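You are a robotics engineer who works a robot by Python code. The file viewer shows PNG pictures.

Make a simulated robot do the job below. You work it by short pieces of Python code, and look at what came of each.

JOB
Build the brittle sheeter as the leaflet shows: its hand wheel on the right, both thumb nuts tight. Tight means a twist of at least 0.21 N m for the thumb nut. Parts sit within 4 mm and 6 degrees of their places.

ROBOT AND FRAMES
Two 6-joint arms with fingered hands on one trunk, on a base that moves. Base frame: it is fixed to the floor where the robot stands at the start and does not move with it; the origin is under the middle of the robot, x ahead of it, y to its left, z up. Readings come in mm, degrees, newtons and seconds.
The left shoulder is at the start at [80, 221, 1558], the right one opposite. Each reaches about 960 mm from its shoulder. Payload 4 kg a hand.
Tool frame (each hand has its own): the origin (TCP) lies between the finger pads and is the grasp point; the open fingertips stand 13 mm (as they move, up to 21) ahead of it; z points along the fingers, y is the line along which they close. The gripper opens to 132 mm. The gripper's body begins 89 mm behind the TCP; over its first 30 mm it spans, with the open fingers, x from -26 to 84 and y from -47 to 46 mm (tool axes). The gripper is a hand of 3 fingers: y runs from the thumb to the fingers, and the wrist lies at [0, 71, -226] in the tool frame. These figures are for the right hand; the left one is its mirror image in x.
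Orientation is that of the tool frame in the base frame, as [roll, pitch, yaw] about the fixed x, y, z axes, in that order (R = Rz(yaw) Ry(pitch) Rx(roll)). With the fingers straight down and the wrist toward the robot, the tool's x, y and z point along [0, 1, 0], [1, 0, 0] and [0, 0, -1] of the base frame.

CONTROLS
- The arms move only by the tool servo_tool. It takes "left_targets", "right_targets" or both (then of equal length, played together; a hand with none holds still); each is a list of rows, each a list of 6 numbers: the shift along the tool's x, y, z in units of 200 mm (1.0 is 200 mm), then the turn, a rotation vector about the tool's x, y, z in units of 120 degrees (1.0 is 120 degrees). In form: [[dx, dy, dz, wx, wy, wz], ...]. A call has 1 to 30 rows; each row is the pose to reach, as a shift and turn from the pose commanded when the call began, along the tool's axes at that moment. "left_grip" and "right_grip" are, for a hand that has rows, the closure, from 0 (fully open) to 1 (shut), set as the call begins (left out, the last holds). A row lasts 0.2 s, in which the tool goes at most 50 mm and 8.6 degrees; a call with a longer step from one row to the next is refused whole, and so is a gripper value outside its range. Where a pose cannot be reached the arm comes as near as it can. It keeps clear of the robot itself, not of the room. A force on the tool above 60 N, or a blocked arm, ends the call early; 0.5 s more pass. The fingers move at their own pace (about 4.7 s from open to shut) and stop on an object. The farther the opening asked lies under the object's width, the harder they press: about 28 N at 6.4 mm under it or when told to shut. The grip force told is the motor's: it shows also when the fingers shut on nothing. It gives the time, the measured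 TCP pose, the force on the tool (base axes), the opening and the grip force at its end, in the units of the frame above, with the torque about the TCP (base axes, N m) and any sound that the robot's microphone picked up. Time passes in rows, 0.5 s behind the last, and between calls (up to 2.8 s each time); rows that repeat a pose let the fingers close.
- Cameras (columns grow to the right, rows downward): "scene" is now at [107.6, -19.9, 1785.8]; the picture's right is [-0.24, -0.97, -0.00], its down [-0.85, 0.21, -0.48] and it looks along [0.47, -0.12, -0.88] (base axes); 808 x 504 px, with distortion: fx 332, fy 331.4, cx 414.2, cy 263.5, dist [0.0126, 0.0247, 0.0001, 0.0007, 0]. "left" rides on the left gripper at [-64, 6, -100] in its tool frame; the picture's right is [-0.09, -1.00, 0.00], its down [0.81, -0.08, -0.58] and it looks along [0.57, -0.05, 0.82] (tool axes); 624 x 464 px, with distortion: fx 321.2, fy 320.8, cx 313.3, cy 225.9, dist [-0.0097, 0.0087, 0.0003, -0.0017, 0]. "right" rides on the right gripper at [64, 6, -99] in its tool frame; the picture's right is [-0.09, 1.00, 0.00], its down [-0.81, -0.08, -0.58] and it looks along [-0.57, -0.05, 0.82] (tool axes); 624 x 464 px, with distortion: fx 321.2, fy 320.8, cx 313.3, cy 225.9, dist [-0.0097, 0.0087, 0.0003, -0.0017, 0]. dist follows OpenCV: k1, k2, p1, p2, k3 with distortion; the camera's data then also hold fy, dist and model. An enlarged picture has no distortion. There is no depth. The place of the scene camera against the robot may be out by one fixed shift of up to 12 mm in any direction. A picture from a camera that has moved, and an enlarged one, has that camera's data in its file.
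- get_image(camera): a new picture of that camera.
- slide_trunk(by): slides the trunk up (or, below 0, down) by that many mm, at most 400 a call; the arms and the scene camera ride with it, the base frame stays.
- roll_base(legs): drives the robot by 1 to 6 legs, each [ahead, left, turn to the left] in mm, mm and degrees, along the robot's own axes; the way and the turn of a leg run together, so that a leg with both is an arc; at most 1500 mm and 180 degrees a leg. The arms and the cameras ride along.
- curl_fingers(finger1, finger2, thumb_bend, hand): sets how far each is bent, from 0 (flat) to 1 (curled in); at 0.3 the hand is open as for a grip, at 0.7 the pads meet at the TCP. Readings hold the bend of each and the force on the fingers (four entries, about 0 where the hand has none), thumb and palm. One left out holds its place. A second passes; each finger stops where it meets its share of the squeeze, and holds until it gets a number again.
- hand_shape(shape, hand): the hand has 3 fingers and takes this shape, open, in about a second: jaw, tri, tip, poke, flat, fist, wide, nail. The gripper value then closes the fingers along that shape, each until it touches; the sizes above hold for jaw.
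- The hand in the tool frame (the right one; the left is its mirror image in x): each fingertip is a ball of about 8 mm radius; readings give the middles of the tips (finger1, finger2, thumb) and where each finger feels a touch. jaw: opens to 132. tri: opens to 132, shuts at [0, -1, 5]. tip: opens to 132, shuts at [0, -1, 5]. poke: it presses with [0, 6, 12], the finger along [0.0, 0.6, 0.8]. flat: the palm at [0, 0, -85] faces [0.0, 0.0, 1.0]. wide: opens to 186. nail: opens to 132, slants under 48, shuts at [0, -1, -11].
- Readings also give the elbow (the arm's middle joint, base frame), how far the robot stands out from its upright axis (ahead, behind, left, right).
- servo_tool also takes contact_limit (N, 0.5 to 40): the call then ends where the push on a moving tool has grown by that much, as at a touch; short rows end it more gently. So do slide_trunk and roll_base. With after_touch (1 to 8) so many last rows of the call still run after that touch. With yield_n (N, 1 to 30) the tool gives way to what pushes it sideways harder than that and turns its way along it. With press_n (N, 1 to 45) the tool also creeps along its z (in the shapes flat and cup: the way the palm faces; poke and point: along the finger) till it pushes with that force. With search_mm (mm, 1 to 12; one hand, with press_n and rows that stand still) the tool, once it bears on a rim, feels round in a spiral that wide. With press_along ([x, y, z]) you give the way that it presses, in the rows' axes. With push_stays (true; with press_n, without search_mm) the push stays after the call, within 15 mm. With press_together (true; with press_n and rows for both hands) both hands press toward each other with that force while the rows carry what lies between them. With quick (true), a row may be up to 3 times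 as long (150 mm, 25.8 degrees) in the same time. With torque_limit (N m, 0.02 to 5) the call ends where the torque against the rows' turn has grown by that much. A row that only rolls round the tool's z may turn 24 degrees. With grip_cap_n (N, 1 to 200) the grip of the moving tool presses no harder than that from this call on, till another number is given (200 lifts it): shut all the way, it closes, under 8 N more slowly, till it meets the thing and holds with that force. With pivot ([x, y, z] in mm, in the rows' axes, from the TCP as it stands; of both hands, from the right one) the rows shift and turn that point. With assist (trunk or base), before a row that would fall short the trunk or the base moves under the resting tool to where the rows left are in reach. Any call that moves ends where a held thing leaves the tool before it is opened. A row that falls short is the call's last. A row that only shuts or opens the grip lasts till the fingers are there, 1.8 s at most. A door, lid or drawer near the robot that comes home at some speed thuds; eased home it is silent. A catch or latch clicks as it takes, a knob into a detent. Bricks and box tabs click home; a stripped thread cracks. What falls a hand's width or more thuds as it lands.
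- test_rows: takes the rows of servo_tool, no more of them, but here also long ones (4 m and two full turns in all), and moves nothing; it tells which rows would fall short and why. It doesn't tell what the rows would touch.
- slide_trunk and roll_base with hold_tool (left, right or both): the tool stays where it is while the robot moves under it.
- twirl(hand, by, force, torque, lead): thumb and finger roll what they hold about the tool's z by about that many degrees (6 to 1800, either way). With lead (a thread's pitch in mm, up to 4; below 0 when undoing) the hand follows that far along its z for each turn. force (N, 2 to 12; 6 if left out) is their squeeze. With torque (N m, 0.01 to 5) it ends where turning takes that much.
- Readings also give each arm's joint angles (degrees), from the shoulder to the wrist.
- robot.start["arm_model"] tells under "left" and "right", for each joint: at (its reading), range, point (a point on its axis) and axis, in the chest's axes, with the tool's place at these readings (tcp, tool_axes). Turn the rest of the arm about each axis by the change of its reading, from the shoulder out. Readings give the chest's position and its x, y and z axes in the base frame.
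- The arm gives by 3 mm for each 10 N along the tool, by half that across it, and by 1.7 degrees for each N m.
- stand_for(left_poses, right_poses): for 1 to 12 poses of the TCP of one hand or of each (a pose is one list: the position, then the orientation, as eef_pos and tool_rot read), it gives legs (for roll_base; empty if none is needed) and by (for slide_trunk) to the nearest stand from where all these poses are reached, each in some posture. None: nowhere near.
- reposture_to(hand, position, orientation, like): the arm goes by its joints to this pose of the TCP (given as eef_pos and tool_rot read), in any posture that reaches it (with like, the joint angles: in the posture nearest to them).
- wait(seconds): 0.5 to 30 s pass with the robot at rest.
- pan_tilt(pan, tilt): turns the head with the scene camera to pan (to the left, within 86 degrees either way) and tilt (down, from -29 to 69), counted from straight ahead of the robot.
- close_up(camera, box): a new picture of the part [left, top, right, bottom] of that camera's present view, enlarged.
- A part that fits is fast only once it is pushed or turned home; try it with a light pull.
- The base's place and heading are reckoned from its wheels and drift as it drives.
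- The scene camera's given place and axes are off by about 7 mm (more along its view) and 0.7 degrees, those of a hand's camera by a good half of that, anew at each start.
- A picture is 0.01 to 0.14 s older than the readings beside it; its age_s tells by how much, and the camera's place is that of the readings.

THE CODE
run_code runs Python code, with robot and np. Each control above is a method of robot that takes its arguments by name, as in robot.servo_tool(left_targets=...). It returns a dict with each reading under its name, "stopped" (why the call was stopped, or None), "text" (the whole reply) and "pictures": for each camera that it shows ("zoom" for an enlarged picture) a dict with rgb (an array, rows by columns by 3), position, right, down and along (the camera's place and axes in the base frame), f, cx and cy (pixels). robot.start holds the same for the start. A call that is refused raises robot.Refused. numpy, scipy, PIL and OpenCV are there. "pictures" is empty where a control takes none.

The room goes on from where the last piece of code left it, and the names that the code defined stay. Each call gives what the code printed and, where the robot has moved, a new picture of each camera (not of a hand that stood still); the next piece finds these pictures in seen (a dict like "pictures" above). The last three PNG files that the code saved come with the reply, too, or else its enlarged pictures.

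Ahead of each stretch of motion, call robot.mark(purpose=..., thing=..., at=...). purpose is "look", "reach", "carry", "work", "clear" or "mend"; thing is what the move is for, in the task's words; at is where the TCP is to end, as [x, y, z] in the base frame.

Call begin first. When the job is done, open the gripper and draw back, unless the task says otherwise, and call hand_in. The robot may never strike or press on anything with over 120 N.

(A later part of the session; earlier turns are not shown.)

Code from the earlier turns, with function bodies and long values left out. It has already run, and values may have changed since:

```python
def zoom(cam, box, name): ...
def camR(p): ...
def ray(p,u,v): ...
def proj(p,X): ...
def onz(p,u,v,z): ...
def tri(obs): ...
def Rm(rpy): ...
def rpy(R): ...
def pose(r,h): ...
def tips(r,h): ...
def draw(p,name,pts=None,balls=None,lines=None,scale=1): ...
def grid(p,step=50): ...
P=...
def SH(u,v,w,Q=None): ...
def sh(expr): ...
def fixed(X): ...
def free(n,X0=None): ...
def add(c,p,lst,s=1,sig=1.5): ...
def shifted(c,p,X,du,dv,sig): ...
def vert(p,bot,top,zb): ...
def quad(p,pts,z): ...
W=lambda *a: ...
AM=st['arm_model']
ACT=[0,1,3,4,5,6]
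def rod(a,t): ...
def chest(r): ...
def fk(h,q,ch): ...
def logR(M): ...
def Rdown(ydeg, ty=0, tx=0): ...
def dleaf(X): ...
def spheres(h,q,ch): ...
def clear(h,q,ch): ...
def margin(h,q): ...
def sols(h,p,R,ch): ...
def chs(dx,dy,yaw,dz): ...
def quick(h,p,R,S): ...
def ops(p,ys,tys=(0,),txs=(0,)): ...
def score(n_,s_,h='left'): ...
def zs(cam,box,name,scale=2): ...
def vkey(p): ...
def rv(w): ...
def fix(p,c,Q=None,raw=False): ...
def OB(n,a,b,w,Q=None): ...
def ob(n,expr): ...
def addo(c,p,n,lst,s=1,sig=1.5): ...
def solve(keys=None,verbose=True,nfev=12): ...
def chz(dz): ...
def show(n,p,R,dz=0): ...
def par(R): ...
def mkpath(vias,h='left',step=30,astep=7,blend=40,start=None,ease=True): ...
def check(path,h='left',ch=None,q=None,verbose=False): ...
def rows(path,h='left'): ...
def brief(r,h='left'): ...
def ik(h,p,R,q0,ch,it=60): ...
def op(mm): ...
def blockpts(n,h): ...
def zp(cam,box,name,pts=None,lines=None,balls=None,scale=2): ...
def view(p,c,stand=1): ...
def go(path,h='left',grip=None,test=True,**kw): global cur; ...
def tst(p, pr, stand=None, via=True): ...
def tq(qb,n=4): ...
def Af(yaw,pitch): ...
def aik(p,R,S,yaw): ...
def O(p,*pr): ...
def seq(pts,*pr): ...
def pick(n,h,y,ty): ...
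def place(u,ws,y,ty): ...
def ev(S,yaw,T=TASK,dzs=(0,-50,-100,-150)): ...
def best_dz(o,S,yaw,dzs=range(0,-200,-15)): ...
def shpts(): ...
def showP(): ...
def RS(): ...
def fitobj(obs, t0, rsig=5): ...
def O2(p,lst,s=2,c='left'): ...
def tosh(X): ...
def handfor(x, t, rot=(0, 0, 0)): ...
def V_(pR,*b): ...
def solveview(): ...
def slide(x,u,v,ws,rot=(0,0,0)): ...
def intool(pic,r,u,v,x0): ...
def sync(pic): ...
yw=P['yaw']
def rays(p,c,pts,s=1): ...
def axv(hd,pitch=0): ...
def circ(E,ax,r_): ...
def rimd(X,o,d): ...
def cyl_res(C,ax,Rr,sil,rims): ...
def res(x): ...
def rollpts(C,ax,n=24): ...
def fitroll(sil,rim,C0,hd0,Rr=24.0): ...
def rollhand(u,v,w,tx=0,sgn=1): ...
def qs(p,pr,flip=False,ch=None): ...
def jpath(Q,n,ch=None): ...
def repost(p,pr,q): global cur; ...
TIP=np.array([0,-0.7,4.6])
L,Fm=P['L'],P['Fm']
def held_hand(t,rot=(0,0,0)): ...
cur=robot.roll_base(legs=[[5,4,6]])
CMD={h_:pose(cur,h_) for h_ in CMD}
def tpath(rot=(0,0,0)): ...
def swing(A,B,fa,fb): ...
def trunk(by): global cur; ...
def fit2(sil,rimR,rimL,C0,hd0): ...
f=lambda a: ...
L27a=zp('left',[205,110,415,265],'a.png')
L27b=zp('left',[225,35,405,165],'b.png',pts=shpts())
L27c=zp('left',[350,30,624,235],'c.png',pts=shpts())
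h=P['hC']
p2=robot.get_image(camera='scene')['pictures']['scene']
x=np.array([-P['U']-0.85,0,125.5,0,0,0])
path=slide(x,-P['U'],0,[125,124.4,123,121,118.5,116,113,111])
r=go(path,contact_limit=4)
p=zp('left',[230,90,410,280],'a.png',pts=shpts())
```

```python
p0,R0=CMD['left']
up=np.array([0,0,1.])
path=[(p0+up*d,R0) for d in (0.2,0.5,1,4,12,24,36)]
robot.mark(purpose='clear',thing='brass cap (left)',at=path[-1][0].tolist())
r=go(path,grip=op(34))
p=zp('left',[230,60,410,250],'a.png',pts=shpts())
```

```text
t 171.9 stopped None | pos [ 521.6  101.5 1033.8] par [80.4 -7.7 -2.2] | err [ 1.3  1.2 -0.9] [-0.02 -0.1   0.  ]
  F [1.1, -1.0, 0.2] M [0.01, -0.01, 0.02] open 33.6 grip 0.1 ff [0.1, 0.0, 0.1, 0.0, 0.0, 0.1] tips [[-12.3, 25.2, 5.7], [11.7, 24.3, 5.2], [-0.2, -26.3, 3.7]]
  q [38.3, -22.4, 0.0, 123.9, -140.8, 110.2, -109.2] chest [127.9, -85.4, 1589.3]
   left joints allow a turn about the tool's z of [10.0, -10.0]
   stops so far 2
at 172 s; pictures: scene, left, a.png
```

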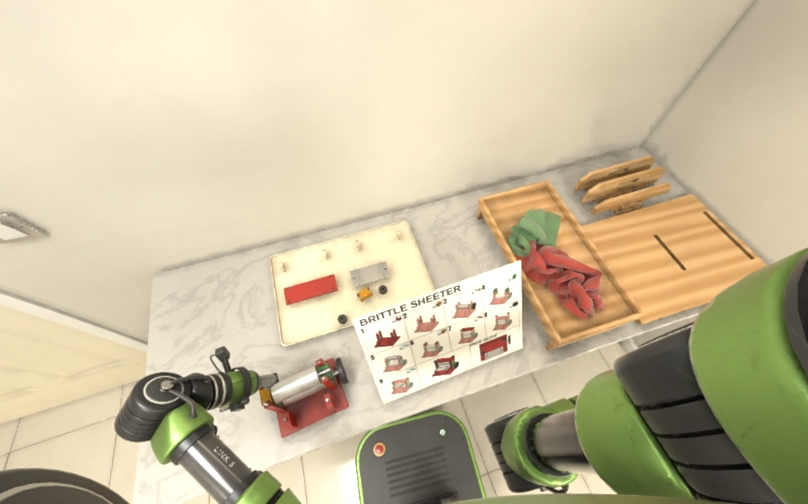

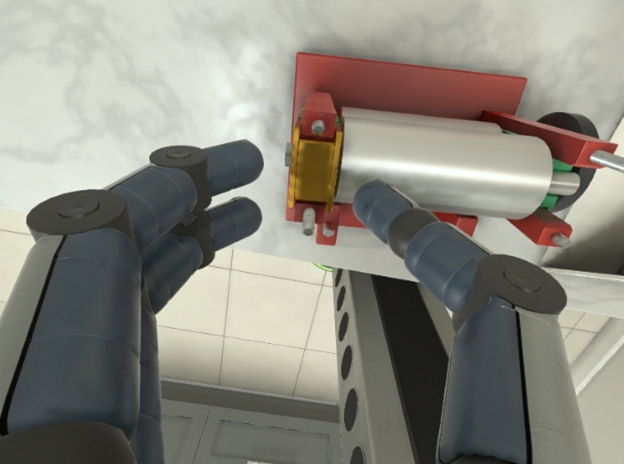

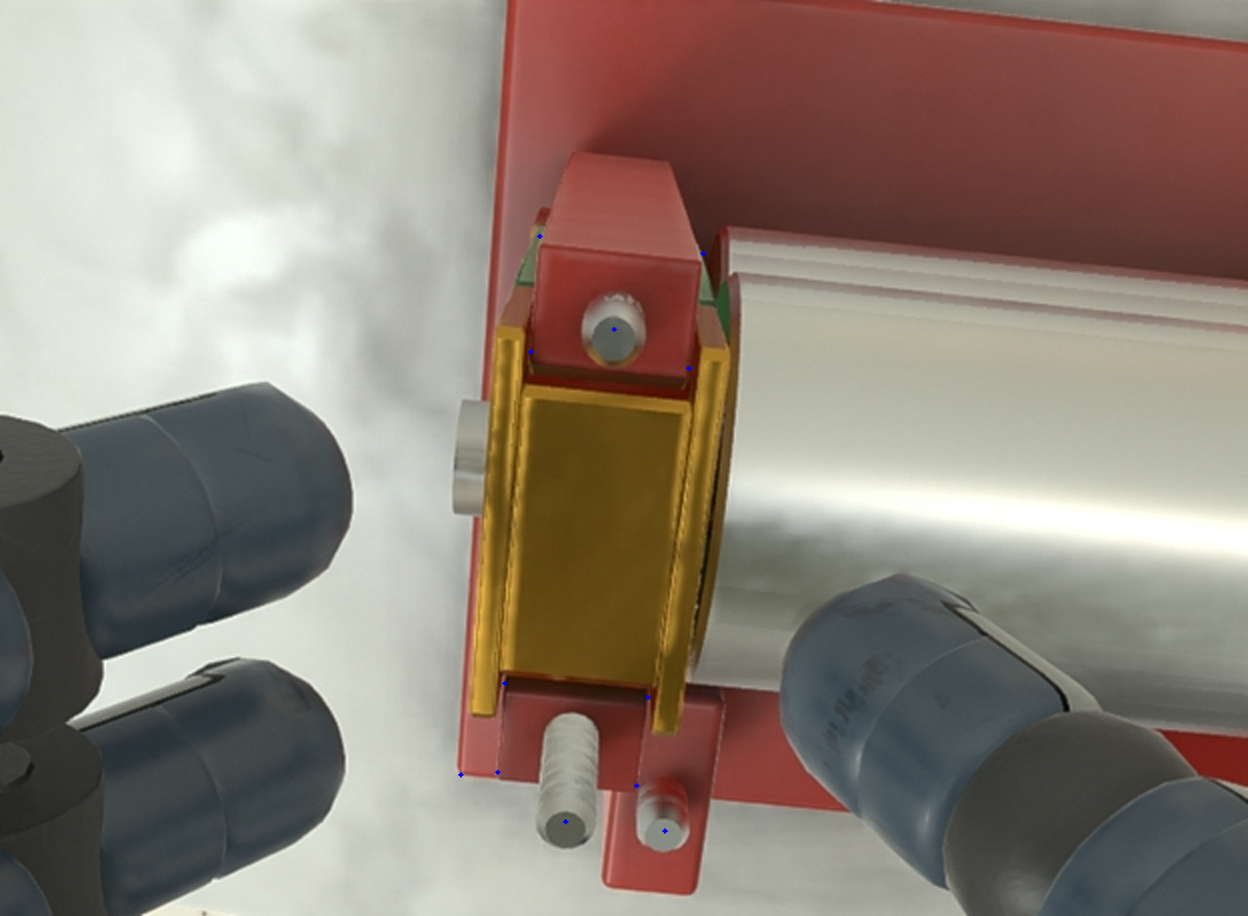

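```python
addo('left',p,None,[('-U-pw,Vo,H',540,246),('-U+pw,Vo,H',701,262),('-U,Vp,Hp',614,341),('-U,-Vp,Hs',565,829),('-U-pw,-Vo,H',499,781),('-U+pw,-Vo,H',637,793),('-Us,Vs,Hsp',664,835),('-Bu,Bf,hb',458,776)],2,1.5)
solveview()
W=P['W'];L=P['L']
x=fitobj(O2(p,[((-W,L,26),497,326),((W,L,26),729,348),((-W,-L,26),471,714),((W,-L,26),678,734)]),[-P['U'],0,98],rsig=1)
print(tosh(CMD['left'][0]))
for ty in (-8,-10,-12):
  for y in (P['c2_a']-90,):
    R=Rdown(y,ty,0); g=OB('c2',0,0,19)-R@TIP
    try: print(ty,y,qs(g,(y,ty,0),True).round(0), clear('left',qs(g,(y,ty,0),True),chest(cur)))
    except AssertionError as e: print(ty,'fail',e)
```

```text
x0=507.70 y0=32.10 z0=863.43 yaw=-9.56 U=67.92 pw=7.87 Vi=15.90 hs=19.93 H=123.46 Hp=132.74 Hs=145.60 left_t0=1.94 left_r0=0.13 left_t1=4.95 left_r1=0.31 left_t2=0.31 left_r2=0.09 tt=3.30
view v25 [ 0.92 -0.04 -0.06 -0.03  0.03  0.01]
res [[-0.3, -0.1], [0.7, 0.5], [-0.1, -1.0], [0.1, 0.3], [-0.8, -0.9], [-0.4, -0.3], [0.1, 0.3], [1.1, 1.1]]
obj [-67.85   0.23  98.96  -0.55   0.06   0.17] sd [0.41 0.56 0.87 0.86 0.89 0.25] res [-0.5 -0.2  0.4  0.6 -0.3 -0.2  0.5 -0.3]
[-69.77   1.43 171.  ]
Traceback (most recent call last):
  File "code106", line 9, in <module>
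    try: print(ty,y,qs(g,(y,ty,0),True).round(0), clear('left',qs(g,(y,ty,0),True),chest(cur)))
                    ~~^^^^^^^^^^^^^^^^^
  File "code67", line 6, in qs
    q=aik(np.array(p,float),Rdown(*pr),S,byaw)[0]
      ~~~~~~~~~~~~~~~~~~~~~~~~~~~~~~~~~~~~~~~~^^^
TypeError: 'NoneType' object is not subscriptable
at 172 s; pictures: none, as the robot has not moved
```

```python
def chz(dz):
    c=chest(cur); return (c[0]+np.array([0,0,dz]),c[1])
for dz in (0,-15,-30,-45):
  for ty,tx in ((-4,0),(-8,0),(-10,0),(-12,0),(-14,0),(-8,-4),(-4,-6),(0,-8)):
    y=P['c2_a']-90; R=Rdown(y,ty,tx); g=OB('c2',0,0,18)-R@TIP
    try:
        q=qs(g,(y,ty,tx),True,chz(dz)); s=f'{q[ACT].round(0)} cl {clear("left",q,chz(dz)):.0f}'
        R2=Rdown(yw+90,ty,tx); g2=SH(P['U'],0,170)-R2@TIP; q2=qs(g2,(yw+90,ty,tx),True,chz(dz)); s+=f' | {q2[ACT].round(0)} cl {clear("left",q2,chz(dz)):.0f}'
    except Exception as e: s='--'
    print(dz,ty,tx,s)
print(np.array(AM['left']['range']))
```

```text
0 -4 0 --
0 -8 0 --
0 -10 0 --
0 -12 0 --
0 -14 0 [ -11.   38.   21. -150.   90. -162.] cl 85 | [   4.  -31.  129. -141.   81.  -89.] cl 66
0 -8 -4 [ -14.   34.   30. -155.   92. -153.] cl 66 | [   0.  -26.  128. -146.   87.  -80.] cl 61
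0 -4 -6 [ -16.   34.   31. -158.   91. -149.] cl 61 | [  -1.  -24.  126. -148.   91.  -75.] cl 59
0 0 -8 [ -17.   35.   29. -161.   90. -146.] cl 58 | [  -2.  -21.  125. -149.   95.  -72.] cl 56
-15 -4 0 --
-15 -8 0 [ -13.   37.   26. -153.   95. -154.] cl 72 | [   5.  -27.  129. -141.   90.  -82.] cl 65
-15 -10 0 [ -12.   35.   29. -152.   96. -155.] cl 69 | [   4.  -28.  130. -141.   88.  -84.] cl 66
-15 -12 0 [ -11.   34.   32. -151.   96. -157.] cl 68 | [   4.  -29.  131. -142.   85.  -85.] cl 66
-15 -14 0 [ -11.   33.   33. -150.   96. -158.] cl 68 | [   4.  -31.  131. -142.   83.  -87.] cl 66
-15 -8 -4 [ -14.   31.   38. -155.   96. -151.] cl 52 | [   0.  -26.  130. -146.   89.  -78.] cl 61
-15 -4 -6 [ -16.   31.   39. -158.   96. -147.] cl 47 | [  -1.  -23.  129. -148.   93.  -74.] cl 59
-15 0 -8 [ -17.   32.   38. -161.   95. -144.] cl 43 | [  -2.  -20.  127. -149.   97.  -70.] cl 56
-30 -4 0 [ -14.   37.   30. -155.   99. -149.] cl 61 | [   5.  -23.  130. -140.   96.  -77.] cl 65
-30 -8 0 [ -13.   34.   36. -153.  100. -152.] cl 57 | [   5.  -26.  132. -141.   92.  -81.] cl 65
-30 -10 0 [ -12.   32.   38. -152.  100. -153.] cl 56 | [   4.  -28.  132. -141.   90.  -82.] cl 66
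-30 -12 0 [ -11.   31.   39. -151.  101. -154.] cl 57 | [   4.  -29.  133. -142.   87.  -84.] cl 66
-30 -14 0 [ -11.   30.   41. -150.  101. -156.] cl 57 | [   4.  -30.  133. -142.   85.  -85.] cl 66
-30 -8 -4 [ -14.   29.   44. -154.  100. -149.] cl 43 | [   0.  -26.  132. -146.   91.  -77.] cl 61
-30 -4 -6 [ -16.   29.   45. -157.  100. -146.] cl 36 | [  -1.  -23.  131. -148.   95.  -72.] cl 59
-30 0 -8 [ -17.   30.   44. -160.   99. -143.] cl 31 | [  -2.  -20.  129. -148.  100.  -69.] cl 56
-45 -4 0 [ -14.   34.   38. -155.  104. -147.] cl 48 | [   5.  -23.  132. -140.   98.  -76.] cl 65
-45 -8 0 [ -13.   31.   42. -153.  104. -150.] cl 47 | [   5.  -26.  134. -141.   94.  -79.] cl 65
-45 -10 0 [ -12.   30.   44. -152.  104. -151.] cl 47 | [   4.  -27.  135. -141.   92.  -80.] cl 66
-45 -12 0 [ -11.   29.   45. -150.  104. -152.] cl 48 | [   4.  -29.  135. -142.   90.  -82.] cl 66
-45 -14 0 [ -11.   29.   46. -149.  104. -154.] cl 50 | [   4.  -30.  136. -142.   87.  -84.] cl 66
-45 -8 -4 [ -14.   28.   50. -154.  103. -148.] cl 35 | [   0.  -25.  134. -146.   93.  -75.] cl 61
-45 -4 -6 [ -16.   28.   50. -157.  103. -144.] cl 28 | [  -1.  -22.  133. -147.   98.  -71.] cl 59
-45 0 -8 [ -17.   29.   49. -160.  103. -141.] cl 21 | [  -2.  -19.  131. -148.  102.  -67.] cl 56
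[[-107.  107.]
 [ -66.  124.]
 [   0.    0.]
 [   2.  147.]
 [-164.  164.]
 [-115.  115.]
 [-172.  172.]]
at 172 s; pictures: none, as the robot has not moved
```

```python
sync(p)
prg=(P['c2_a']-90,-8,-1); Rg=Rdown(*prg); g=OB('c2',0,0,18.3)-Rg@TIP
print(g, CMD['left'][0])
path=mkpath([([560,70,1040],(70,-8,-7)),([655,-110,1010],(30,-8,-6),80),(g+[0,0,62],prg)],step=34)
q=check(path,verbose=True)
print(robot.test_rows(left_targets=rows(path))['text'])
```

```text
[ 664.62 -231.89  889.59] [ 522.52  101.46 1033.74]
0 [ 531.   94. 1035.] [78. -8. -3.] [  34.  -21.  123. -142.  110. -108.] e=0.0 cl=193
1 [ 548.   79. 1038.] [73. -8. -5.] [  29.  -18.  122. -144.  109. -107.] e=0.0 cl=177
2 [ 567.   54. 1037.] [67. -8. -7.] [  22.  -15.  120. -145.  110. -107.] e=0.0 cl=155
3 [ 583.   27. 1033.] [60. -8. -7.] [  17.  -12.  116. -145.  110. -108.] e=0.0 cl=133
4 [ 598.   -1. 1028.] [54. -8. -7.] [  12.   -8.  112. -145.  111. -110.] e=0.0 cl=113
5 [ 613.  -30. 1023.] [48. -8. -6.] [   8.   -5.  108. -145.  111. -112.] e=0.0 cl=97
6 [ 627.  -58. 1018.] [42. -8. -6.] [   5.   -1.  102. -145.  112. -115.] e=0.0 cl=86
7 [ 639.  -87. 1012.] [35. -8. -6.] [   1.    4.   97. -146.  112. -119.] e=0.0 cl=80
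8 [ 649. -116. 1003.] [28. -8. -5.] [  -2.    8.   90. -146.  113. -123.] e=0.0 cl=80
9 [ 656. -144.  993.] [22. -8. -4.] [  -4.   12.   83. -147.  112. -128.] e=0.0 cl=85
10 [ 660. -172.  981.] [15. -8. -3.] [  -7.   16.   75. -148.  112. -133.] e=0.1 cl=91
11 [ 662. -199.  967.] [ 9. -8. -2.] [ -10.   21.   65. -150.  111. -139.] e=0.1 cl=82
12 [ 664. -221.  957.] [ 4. -8. -1.] [ -12.   26.   56. -151.  109. -144.] e=0.2 cl=77
13 [ 665. -232.  952.] [ 1. -8. -1.] [ -13.   29.   50. -152.  108. -147.] e=0.0 cl=77
rows 14 ik_err 0.2 leaflet 77 limit 2.4 maxdq 10
every row is in reach
left fingertips at the last pose, as now bent (base frame): [[689.0, -246.0, 949.0], [689.0, -222.0, 946.0], [638.0, -235.0, 948.0]]
at 172 s; pictures: scene
```

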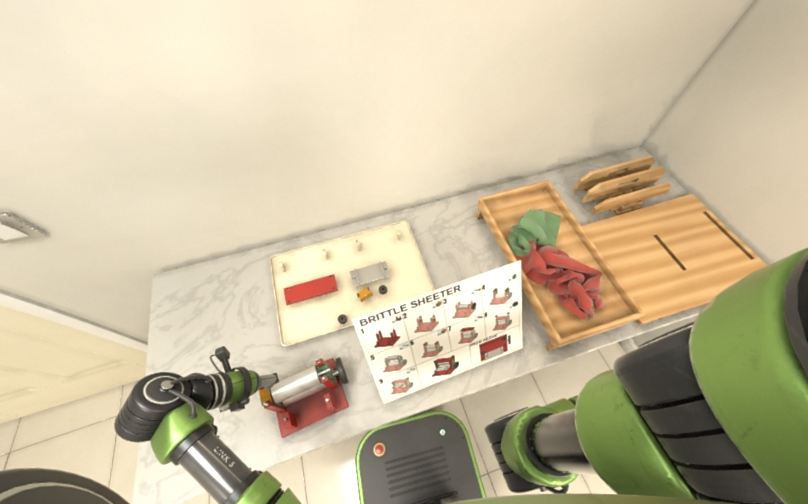

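```python
robot.mark(purpose='reach',thing='brass cap (right)',at=g.tolist())
r=go(path,grip=op(30.5))
trunk(-22)
p=zp('left',[170,60,410,280],'a.png',pts=blockpts('c2','hC')+[OB('fd',a*P['fL'],b*P['fW'],P['fh']) for a in(-1,1) for b in(-1,1)]+[OB('n2',0,0,P['hN'])],balls=tips(cur,'left'))
```

```text
t 176.0 stopped None | pos [ 665.3 -235.1  952.8] par [ 1.3 -7.9 -0.9] | err [ 0.68 -3.21  1.21] [0.1  0.1  0.28]
  F [-0.2, 0.8, -1.0] M [0.0, 0.01, -0.01] open 31.1 grip 0.0 ff [0.0, 0.1, 0.0, 0.0, 0.0, 0.0] tips [[-12.2, 24.1, 5.6], [12.4, 23.2, 4.8], [-0.1, -25.2, 4.3]]
  q [-13.0, 27.8, 0.0, 52.2, -151.9, 108.6, -146.2] chest [128.9, -87.2, 1587.8]
   left joints allow a turn about the tool's z of [20.0, -130.0]
   stops so far 2
t 176.8 stopped None | pos [ 665.  -234.8  932.1] par [ 1.3 -7.9 -0.9] | err [0. 0. 0.] [0. 0. 0.]
  F [-0.6, 0.4, 0.1] M [0.01, 0.01, 0.0] open 31.1 grip 0.0 ff [0.1, 0.1, 0.0, 0.0, 0.0, 0.1] tips [[-12.2, 24.1, 5.6], [12.4, 23.2, 4.8], [-0.1, -25.2, 4.3]]
  q [-13.0, 27.8, 0.0, 52.4, -151.9, 108.7, -146.2] chest [129.7, -87.4, 1566.3]
   stops so far 2
[-819.0, 21.0]
at 177 s; pictures: scene, right, left, a.png
```

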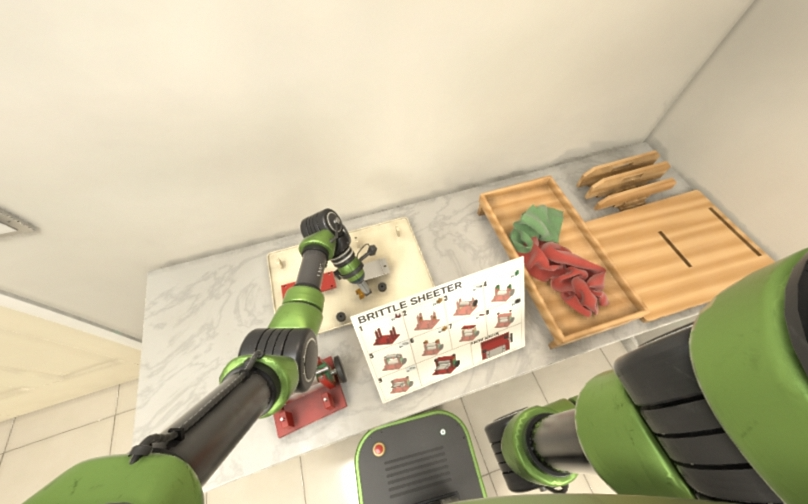

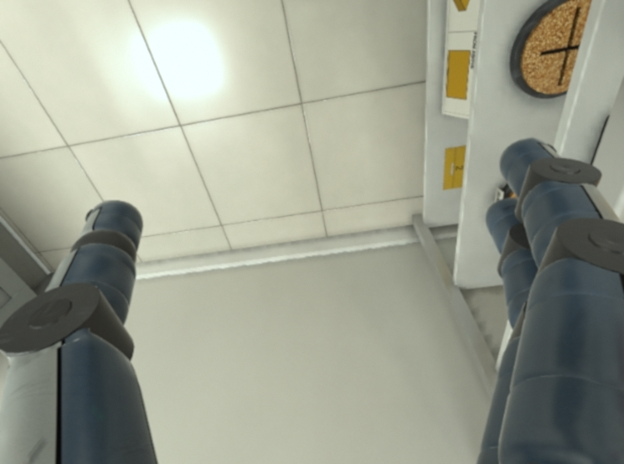

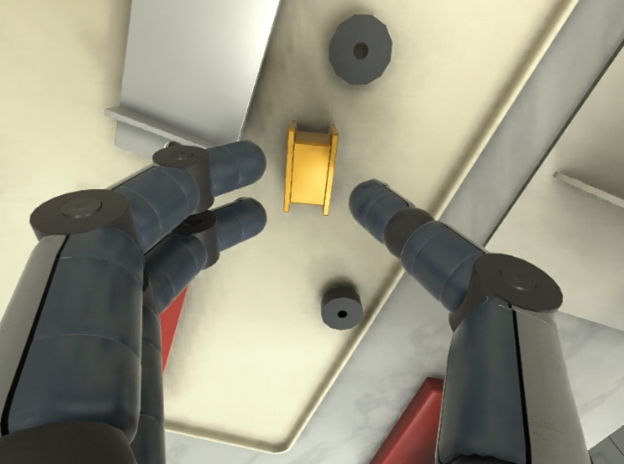

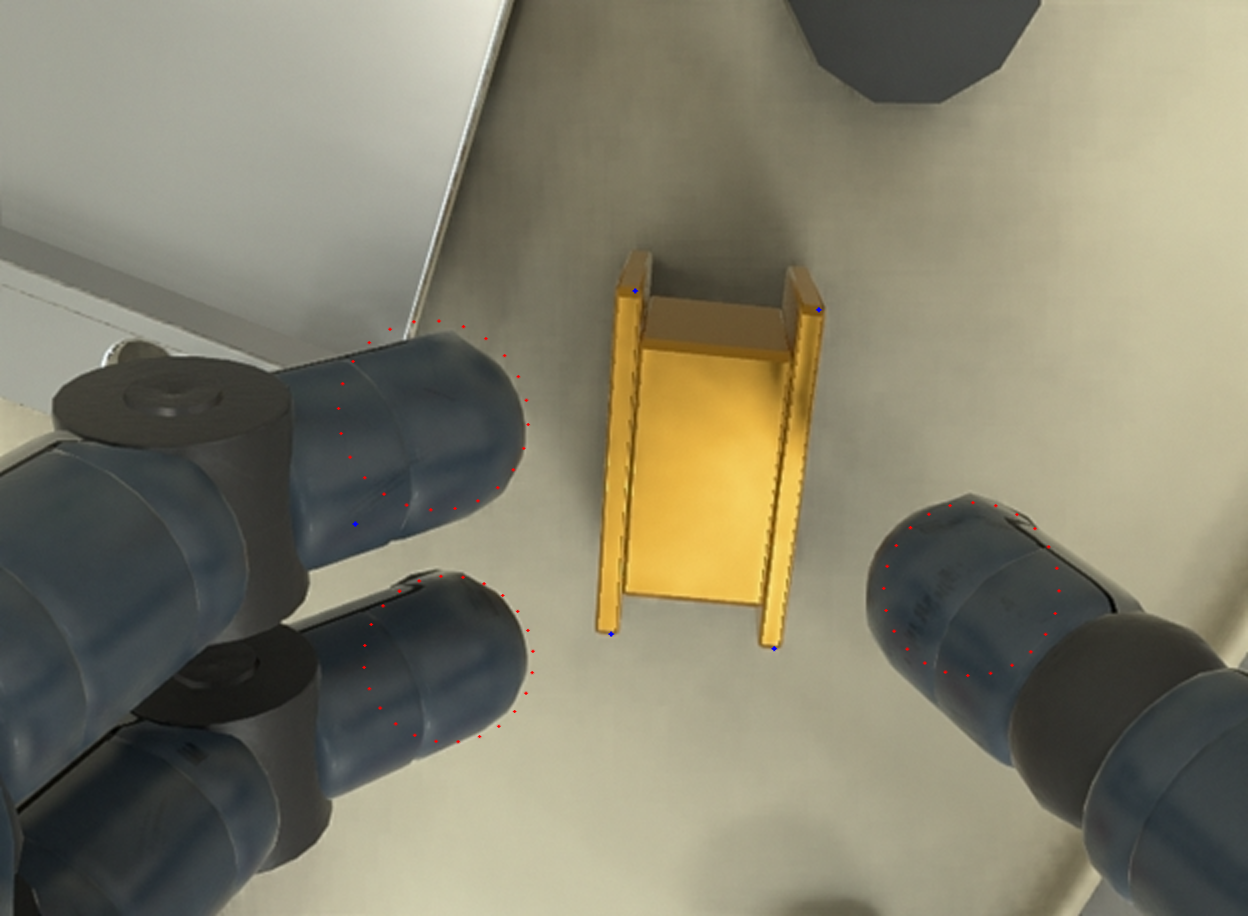

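```python
addo('left',p,'c2',[('-L,-Fm,hC',629,293),('-L,Fm,hC',814,312),('L,-Fm,hC',607,633),('L,Fm,hC',770,647)],2,1.5)
def ring(n,r,w,k=24): return [OB(n,r*np.cos(t),r*np.sin(t),w) for t in np.linspace(0,2*np.pi,k,endpoint=False)]
pa=zp('left',[305,5,415,95],'a.png',pts=[OB('n2',0,0,P['hN'])]+ring('n2',13.75,P['hN']),scale=1)
pb=zp('left',[300,270,385,340],'b.png',pts=[OB('n1',0,0,P['hN'])]+ring('n1',13.75,P['hN'])+ring('n1',13.75,0),scale=1)
```

```text
at 177 s; pictures: a.png, b.png
```

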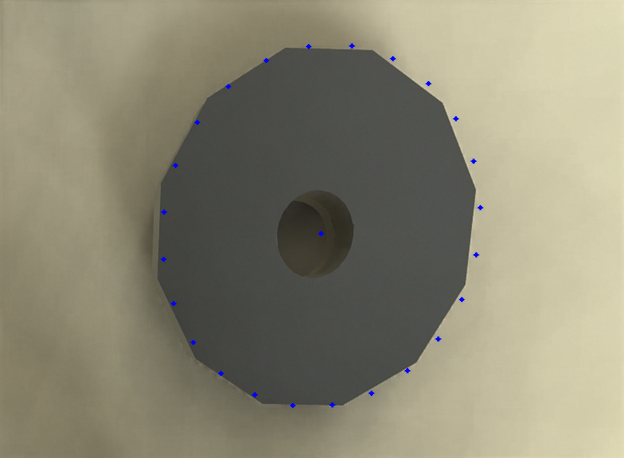

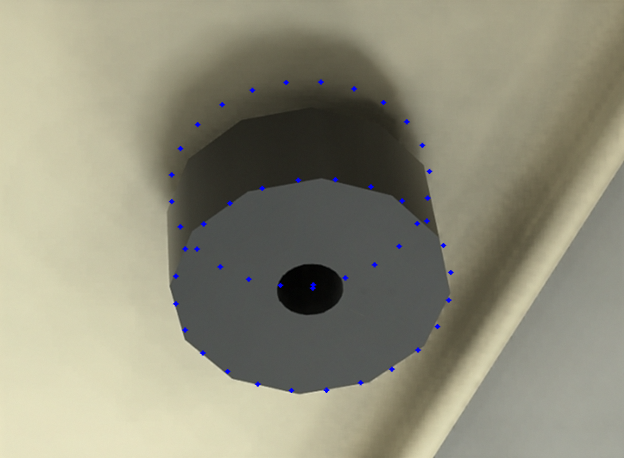

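```python
addo('left',pa,'n2',[('0,0,hN',315.5,234)],1,1.5)
addo('left',pb,'n1',[('0,0,hN',310,289)],1,1.5)
solveview(); sync(p)
N2=[(285,47),(373,50),(443,103),(476,190),(465,285),(417,362),(343,405),(262,404),(195,359),(157,278),(161,184),(207,99)]
N1=[(322,178),(392,195),(438,236),(450,292),(424,346),(368,382),(299,394),(232,378),(185,340),(170,286),(192,231),(248,191)]
for n,pp,N in (('n2',pa,N2),('n1',pb,N1)):
    X=np.array([onz(fix(pp,'left'),u,v,OB(n,0,0,P['hN'])[2]) for u,v in N]); c=X.mean(0); d=X-c
    a=np.degrees(np.angle(np.exp(12j*np.arctan2(d[:,1],d[:,0])).mean()))/12
    print(n,c,np.linalg.norm(d,axis=1).round(1),'corner angle',a)
X=np.array([onz(fix(p,'left'),(u+.5)/2-.5,(v+.5)/2-.5,OB('c2',0,0,P['hC'])[2]) for u,v in [(629,293),(814,312),(607,633),(770,647)]])
c=X.mean(0); d=(X[2]+X[3]-X[0]-X[1])/2; print(c,np.degrees(np.arctan2(d[1],d[0])),np.linalg.norm(d), OB('c2',0,0,26))
```

```text
x0=507.70 y0=32.10 z0=863.43 yaw=-9.56 U=67.92 pw=7.87 Vi=15.90 hs=19.93 H=123.46 Hp=132.74 Hs=145.60 left_t0=1.94 left_r0=0.13 left_t1=4.95 left_r1=0.31 left_t2=0.31 left_r2=0.09 tt=3.30
view v26 [-0.39 -0.14 -0.06 -0.01 -0.01 -0.06]
res [[1.0, -0.7], [0.3, -0.9], [0.3, 0.8], [0.4, 1.0], [-0.1, 0.1], [-0.6, -0.1]]
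n2 [ 647.75 -288.09  882.19] [14.1 14.  14.  14.  14.  14.  14.  14.  14.  14.  14.  14. ] corner angle -9.254417133031238
n1 [ 632.17 -138.33  882.19] [14.  14.  14.  14.  14.1 14.  14.  14.  14.  13.9 14.  14. ] corner angle 4.572235647850142
[ 664.11 -232.59  892.73] 91.02330258735469 40.82115145421178 [ 664.01 -232.55  892.72]
at 177 s; pictures: none, as the robot has not moved
```

```python
prg=(P['c2_a']-90,-8,-1); Rg=Rdown(*prg); g=OB('c2',0,0,18.3)-Rg@TIP
path=mkpath([(g+[0,0,20],prg,10),(g,prg)],step=14)
check(path)
r=go(path)
print(tips(r,'left')-OB('c2',0,0,0))
p=zp('left',[210,90,410,280],'a.png',pts=blockpts('c2','hC'),balls=tips(cur,'left'))
```

```text
rows 5 ik_err 0.0 leaflet 56 limit 7.6 maxdq 4
t 178.9 stopped None | pos [ 665.  -231.3  890.9] par [ 1.  -8.2 -1.2] | err [0.38 0.59 1.31] [-0.2  -0.2   0.02]
  F [-0.7, -0.3, 0.7] M [0.0, 0.02, 0.0] open 31.1 grip 0.1 ff [0.0, 0.1, 0.1, 0.0, 0.0, 0.0] tips [[-12.2, 24.1, 5.6], [12.4, 23.2, 4.8], [-0.1, -25.2, 4.3]]
  q [-12.7, 31.2, 0.0, 39.3, -153.4, 100.0, -151.5] chest [129.4, -87.2, 1566.4]
   left joints allow a turn about the tool's z of [10.0, -130.0]
   stops so far 2
[[ 25.42 -11.13  20.88]
 [ 24.08  13.31  18.14]
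 [-24.1    0.02  19.41]]
at 179 s; pictures: scene, left, a.png
```

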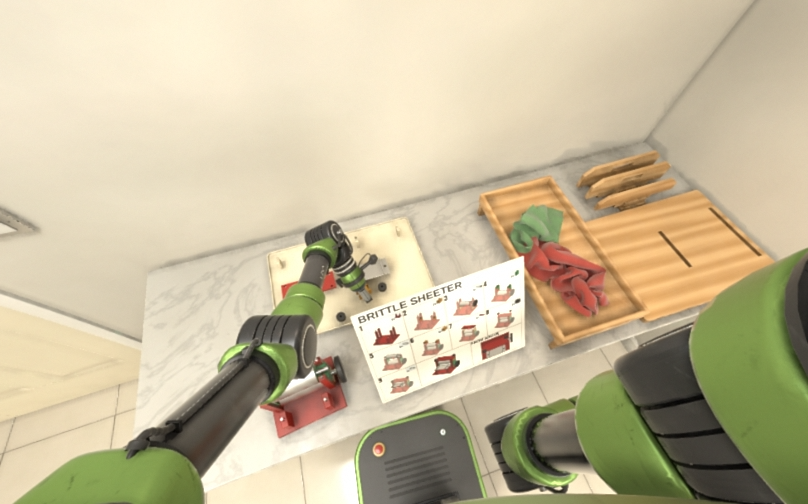

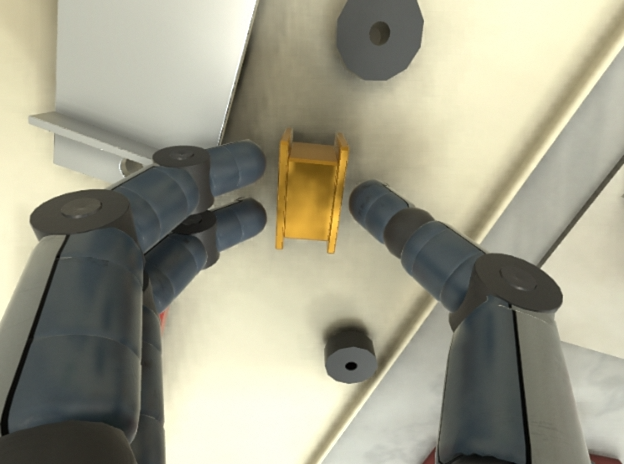

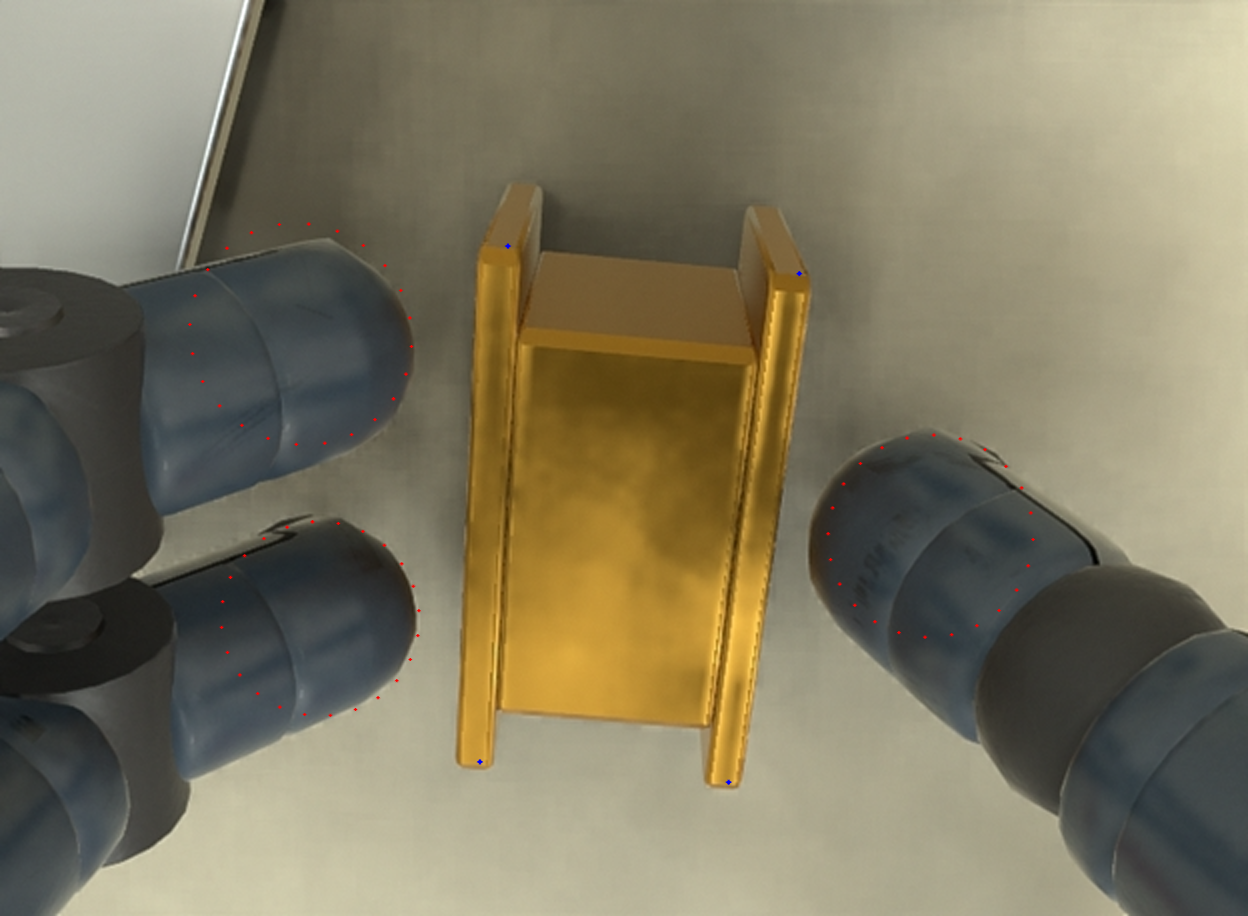

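```python
p0,R0=CMD['left']
r=go([(p0,R0)],grip=1.0,grip_cap_n=16,test=False)
p=zp('left',[210,90,410,280],'a.png',pts=blockpts('c2','hC'),balls=tips(cur,'left'))
```

```text
t 180.1 stopped None | pos [ 664.6 -231.4  890.7] par [ 1.  -8.2 -1.2] | err [-0.13  0.32  0.72] [-0.14 -0.14  0.02]
  F [0.1, -0.8, 0.5] M [-0.01, 0.0, -0.02] open 19.5 grip 15.6 ff [7.9, 6.8, 0.0, 0.0, 14.6, 0.0] tips [[-12.2, 17.1, 4.9], [12.2, 16.4, 5.8], [-0.2, -18.0, 3.8]]
  q [-12.8, 31.2, 0.0, 39.2, -153.4, 99.9, -151.4] chest [129.4, -87.2, 1566.4]
   left_mean force [0.03, 0.25, 0.18]
   left_touch [[-11.3, 11.3, 5.6], [12.0, 12.5, 5.2], [-0.2, -12.0, 4.0]]
   right_mean force [0.15, 0.18, -0.23]
   left joints allow a turn about the tool's z of [10.0, -130.0]
   stops so far 2
at 180 s; pictures: scene, left, a.png
```

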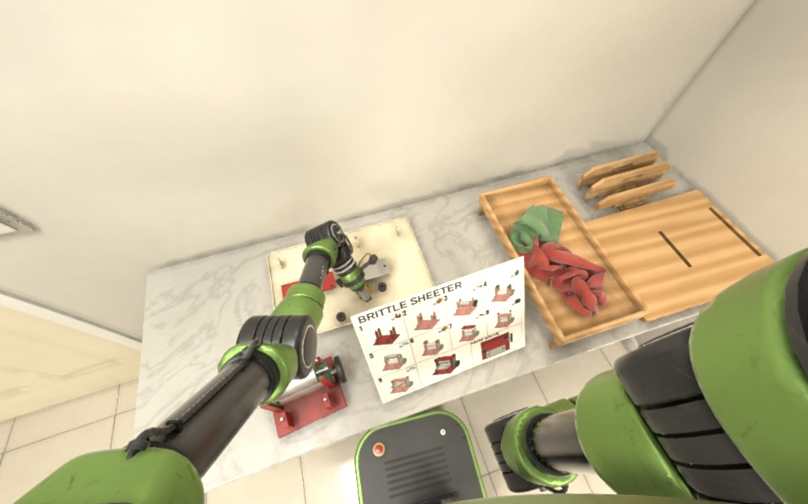

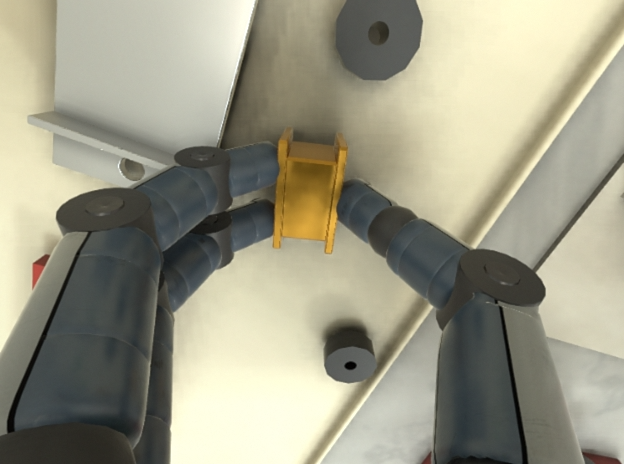

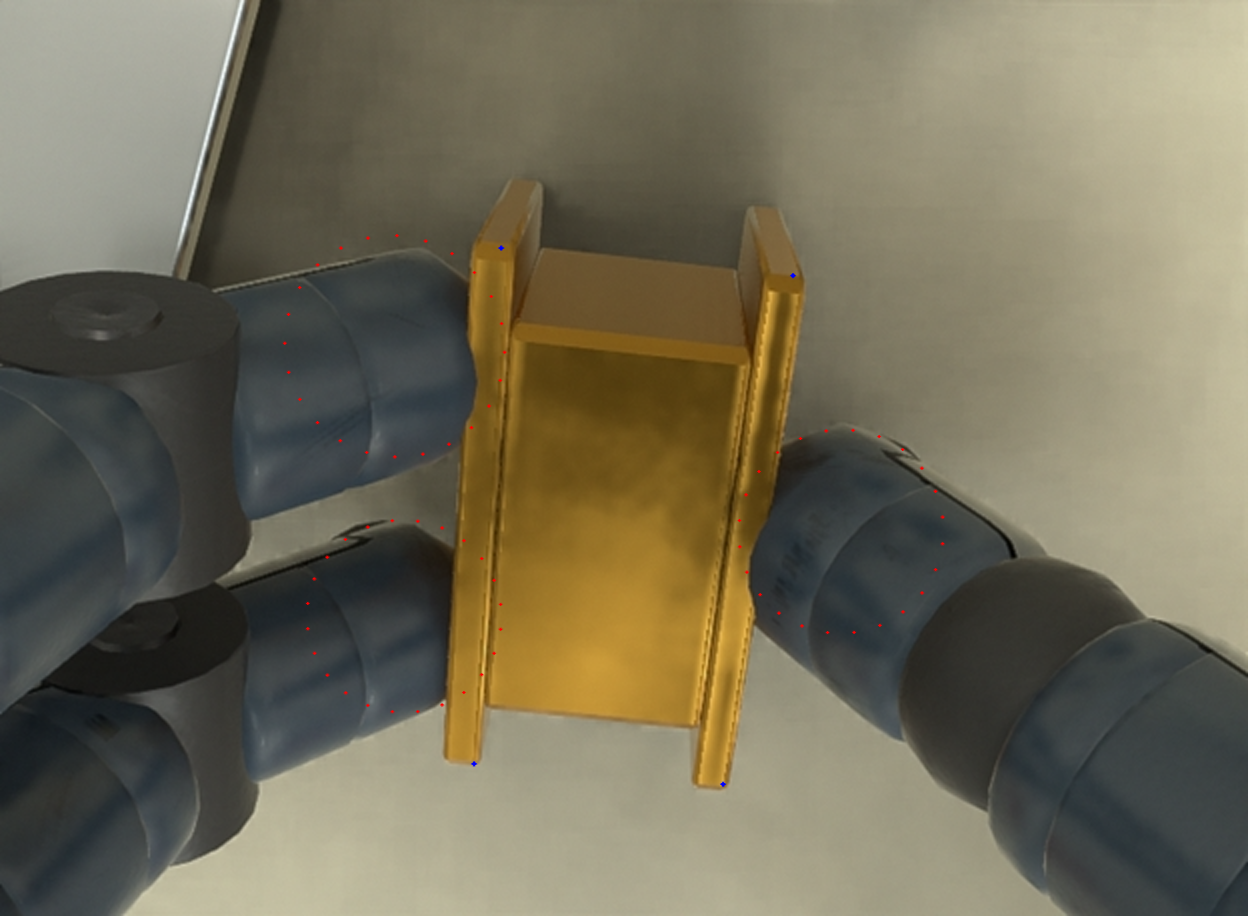

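```python
x=np.r_[tosh(OB('c2',0,0,0)),0,0,(P['c2_a']-90-0.5)-(yw+90)]
hv=handfor(x,(P['U'],0,151)); print(hv[0],par(hv[1]))
p0,R0=CMD['left']; pr0=par(R0)
path=mkpath([(p0+[0,0,35],pr0,20),([655,-140,990],(28,-12,-7),70),(hv[0]+[55,0,12],(68,-9,-5),50),V_(hv)],step=32)
q=check(path,verbose=True)
print([tosh(a).round(0).tolist() for a,_ in path[-6:]])
print(robot.test_rows(left_targets=rows(path))['text'])
```

```text
[ 495.63  -34.04 1037.9 ] [81.03 -8.1  -1.1 ]
0 [ 665. -232.  902.] [ 1. -8. -1.] [ -13.   31.   42. -153.  102. -150.] e=0.0 cl=56
1 [ 664. -227.  925.] [ 2. -8. -1.] [ -12.   27.   52. -152.  107. -146.] e=0.0 cl=57
2 [ 662. -206.  943.] [ 9. -9. -3.] [ -10.   21.   65. -149.  110. -140.] e=0.1 cl=64
3 [ 660. -185.  959.] [ 15. -10.  -4.] [  -8.   16.   75. -148.  110. -134.] e=0.0 cl=73
4 [ 655. -163.  973.] [ 21. -11.  -5.] [  -6.   11.   84. -146.  110. -128.] e=0.0 cl=82
5 [ 647. -143.  986.] [ 28. -11.  -6.] [  -4.    7.   92. -145.  110. -122.] e=0.0 cl=72
6 [ 636. -124.  998.] [ 34. -11.  -6.] [  -3.    3.   98. -144.  109. -116.] e=0.0 cl=62
7 [ 621. -106. 1009.] [ 41. -11.  -6.] [  -1.   -1.  105. -144.  108. -110.] e=0.0 cl=53
8 [ 604.  -88. 1019.] [ 47. -11.  -6.] [  -0.   -4.  110. -143.  107. -105.] e=0.0 cl=47
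9 [ 587.  -71. 1029.] [ 54. -10.  -6.] [   1.   -8.  116. -143.  106.  -99.] e=0.0 cl=49
10 [ 570.  -54. 1038.] [ 61. -10.  -5.] [   3.  -12.  121. -143.  104.  -94.] e=0.0 cl=56
11 [ 550.  -41. 1044.] [67. -9. -5.] [   4.  -16.  125. -143.  102.  -90.] e=0.0 cl=64
12 [ 527.  -34. 1045.] [73. -9. -3.] [   5.  -20.  128. -143.   98.  -85.] e=0.0 cl=67
13 [ 506.  -34. 1040.] [79. -8. -2.] [   4.  -25.  130. -143.   93.  -82.] e=0.0 cl=65
14 [ 496.  -34. 1038.] [81. -8. -1.] [   4.  -27.  131. -143.   90.  -80.] e=0.0 cl=64
rows 15 ik_err 0.1 leaflet 47 limit 4.7 maxdq 13
[[89.0, 95.0, 166.0], [75.0, 76.0, 175.0], [65.0, 54.0, 181.0], [62.0, 30.0, 181.0], [65.0, 10.0, 177.0], [67.0, -1.0, 174.0]]
every row is in reach
left fingertips at the last pose, as now bent (base frame): [[512.0, -18.0, 1035.0], [488.0, -15.0, 1031.0], [494.0, -51.0, 1034.0]]
at 180 s; pictures: scene
```

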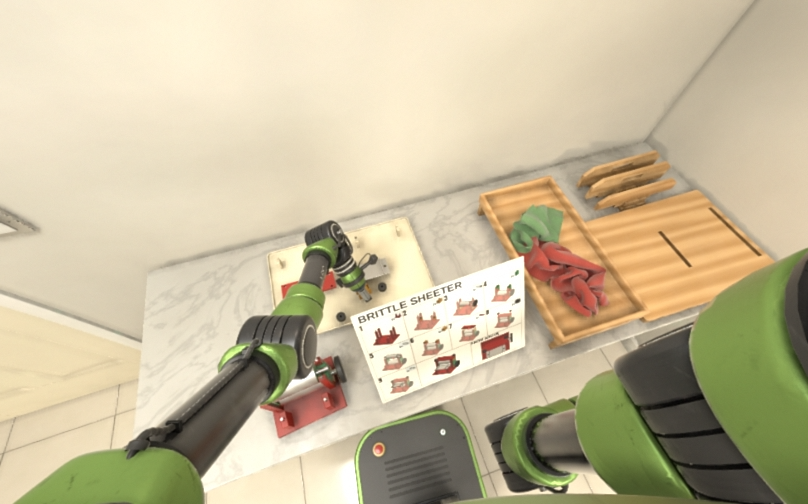

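```python
robot.mark(purpose='carry',thing='brass cap (right)',at=handfor(x,(P['U'],0,111))[0].tolist())
r=go(path)
p=zp('left',[215,75,405,275],'a.png',pts=shpts())
pw_=zp('left',[20,20,420,318],'b.png',pts=shpts())
```

```text
t 184.1 stopped None | pos [ 498.4  -32.7 1038.4] par [80.6 -8.4 -1.1] | err [2.77 1.34 0.5 ] [-0.05 -0.29 -0.43]
  F [0.2, -0.1, -1.9] M [-0.03, 0.0, 0.02] open 19.7 grip 16.0 ff [8.0, 7.0, 0.1, 0.0, 14.9, 0.0] tips [[-12.2, 17.1, 4.9], [12.2, 16.4, 5.8], [-0.2, -18.0, 3.8]]
  q [4.0, -26.9, 0.0, 131.4, -142.4, 90.7, -81.0] chest [127.8, -85.2, 1567.0]
   left_touch [[-11.2, 11.5, 5.3], [11.9, 11.6, 4.4], [-0.1, -12.4, 4.4]]
   left joints allow a turn about the tool's z of [30.0, -40.0]
   stops so far 2
at 184 s; pictures: scene, left, a.png, b.png
```

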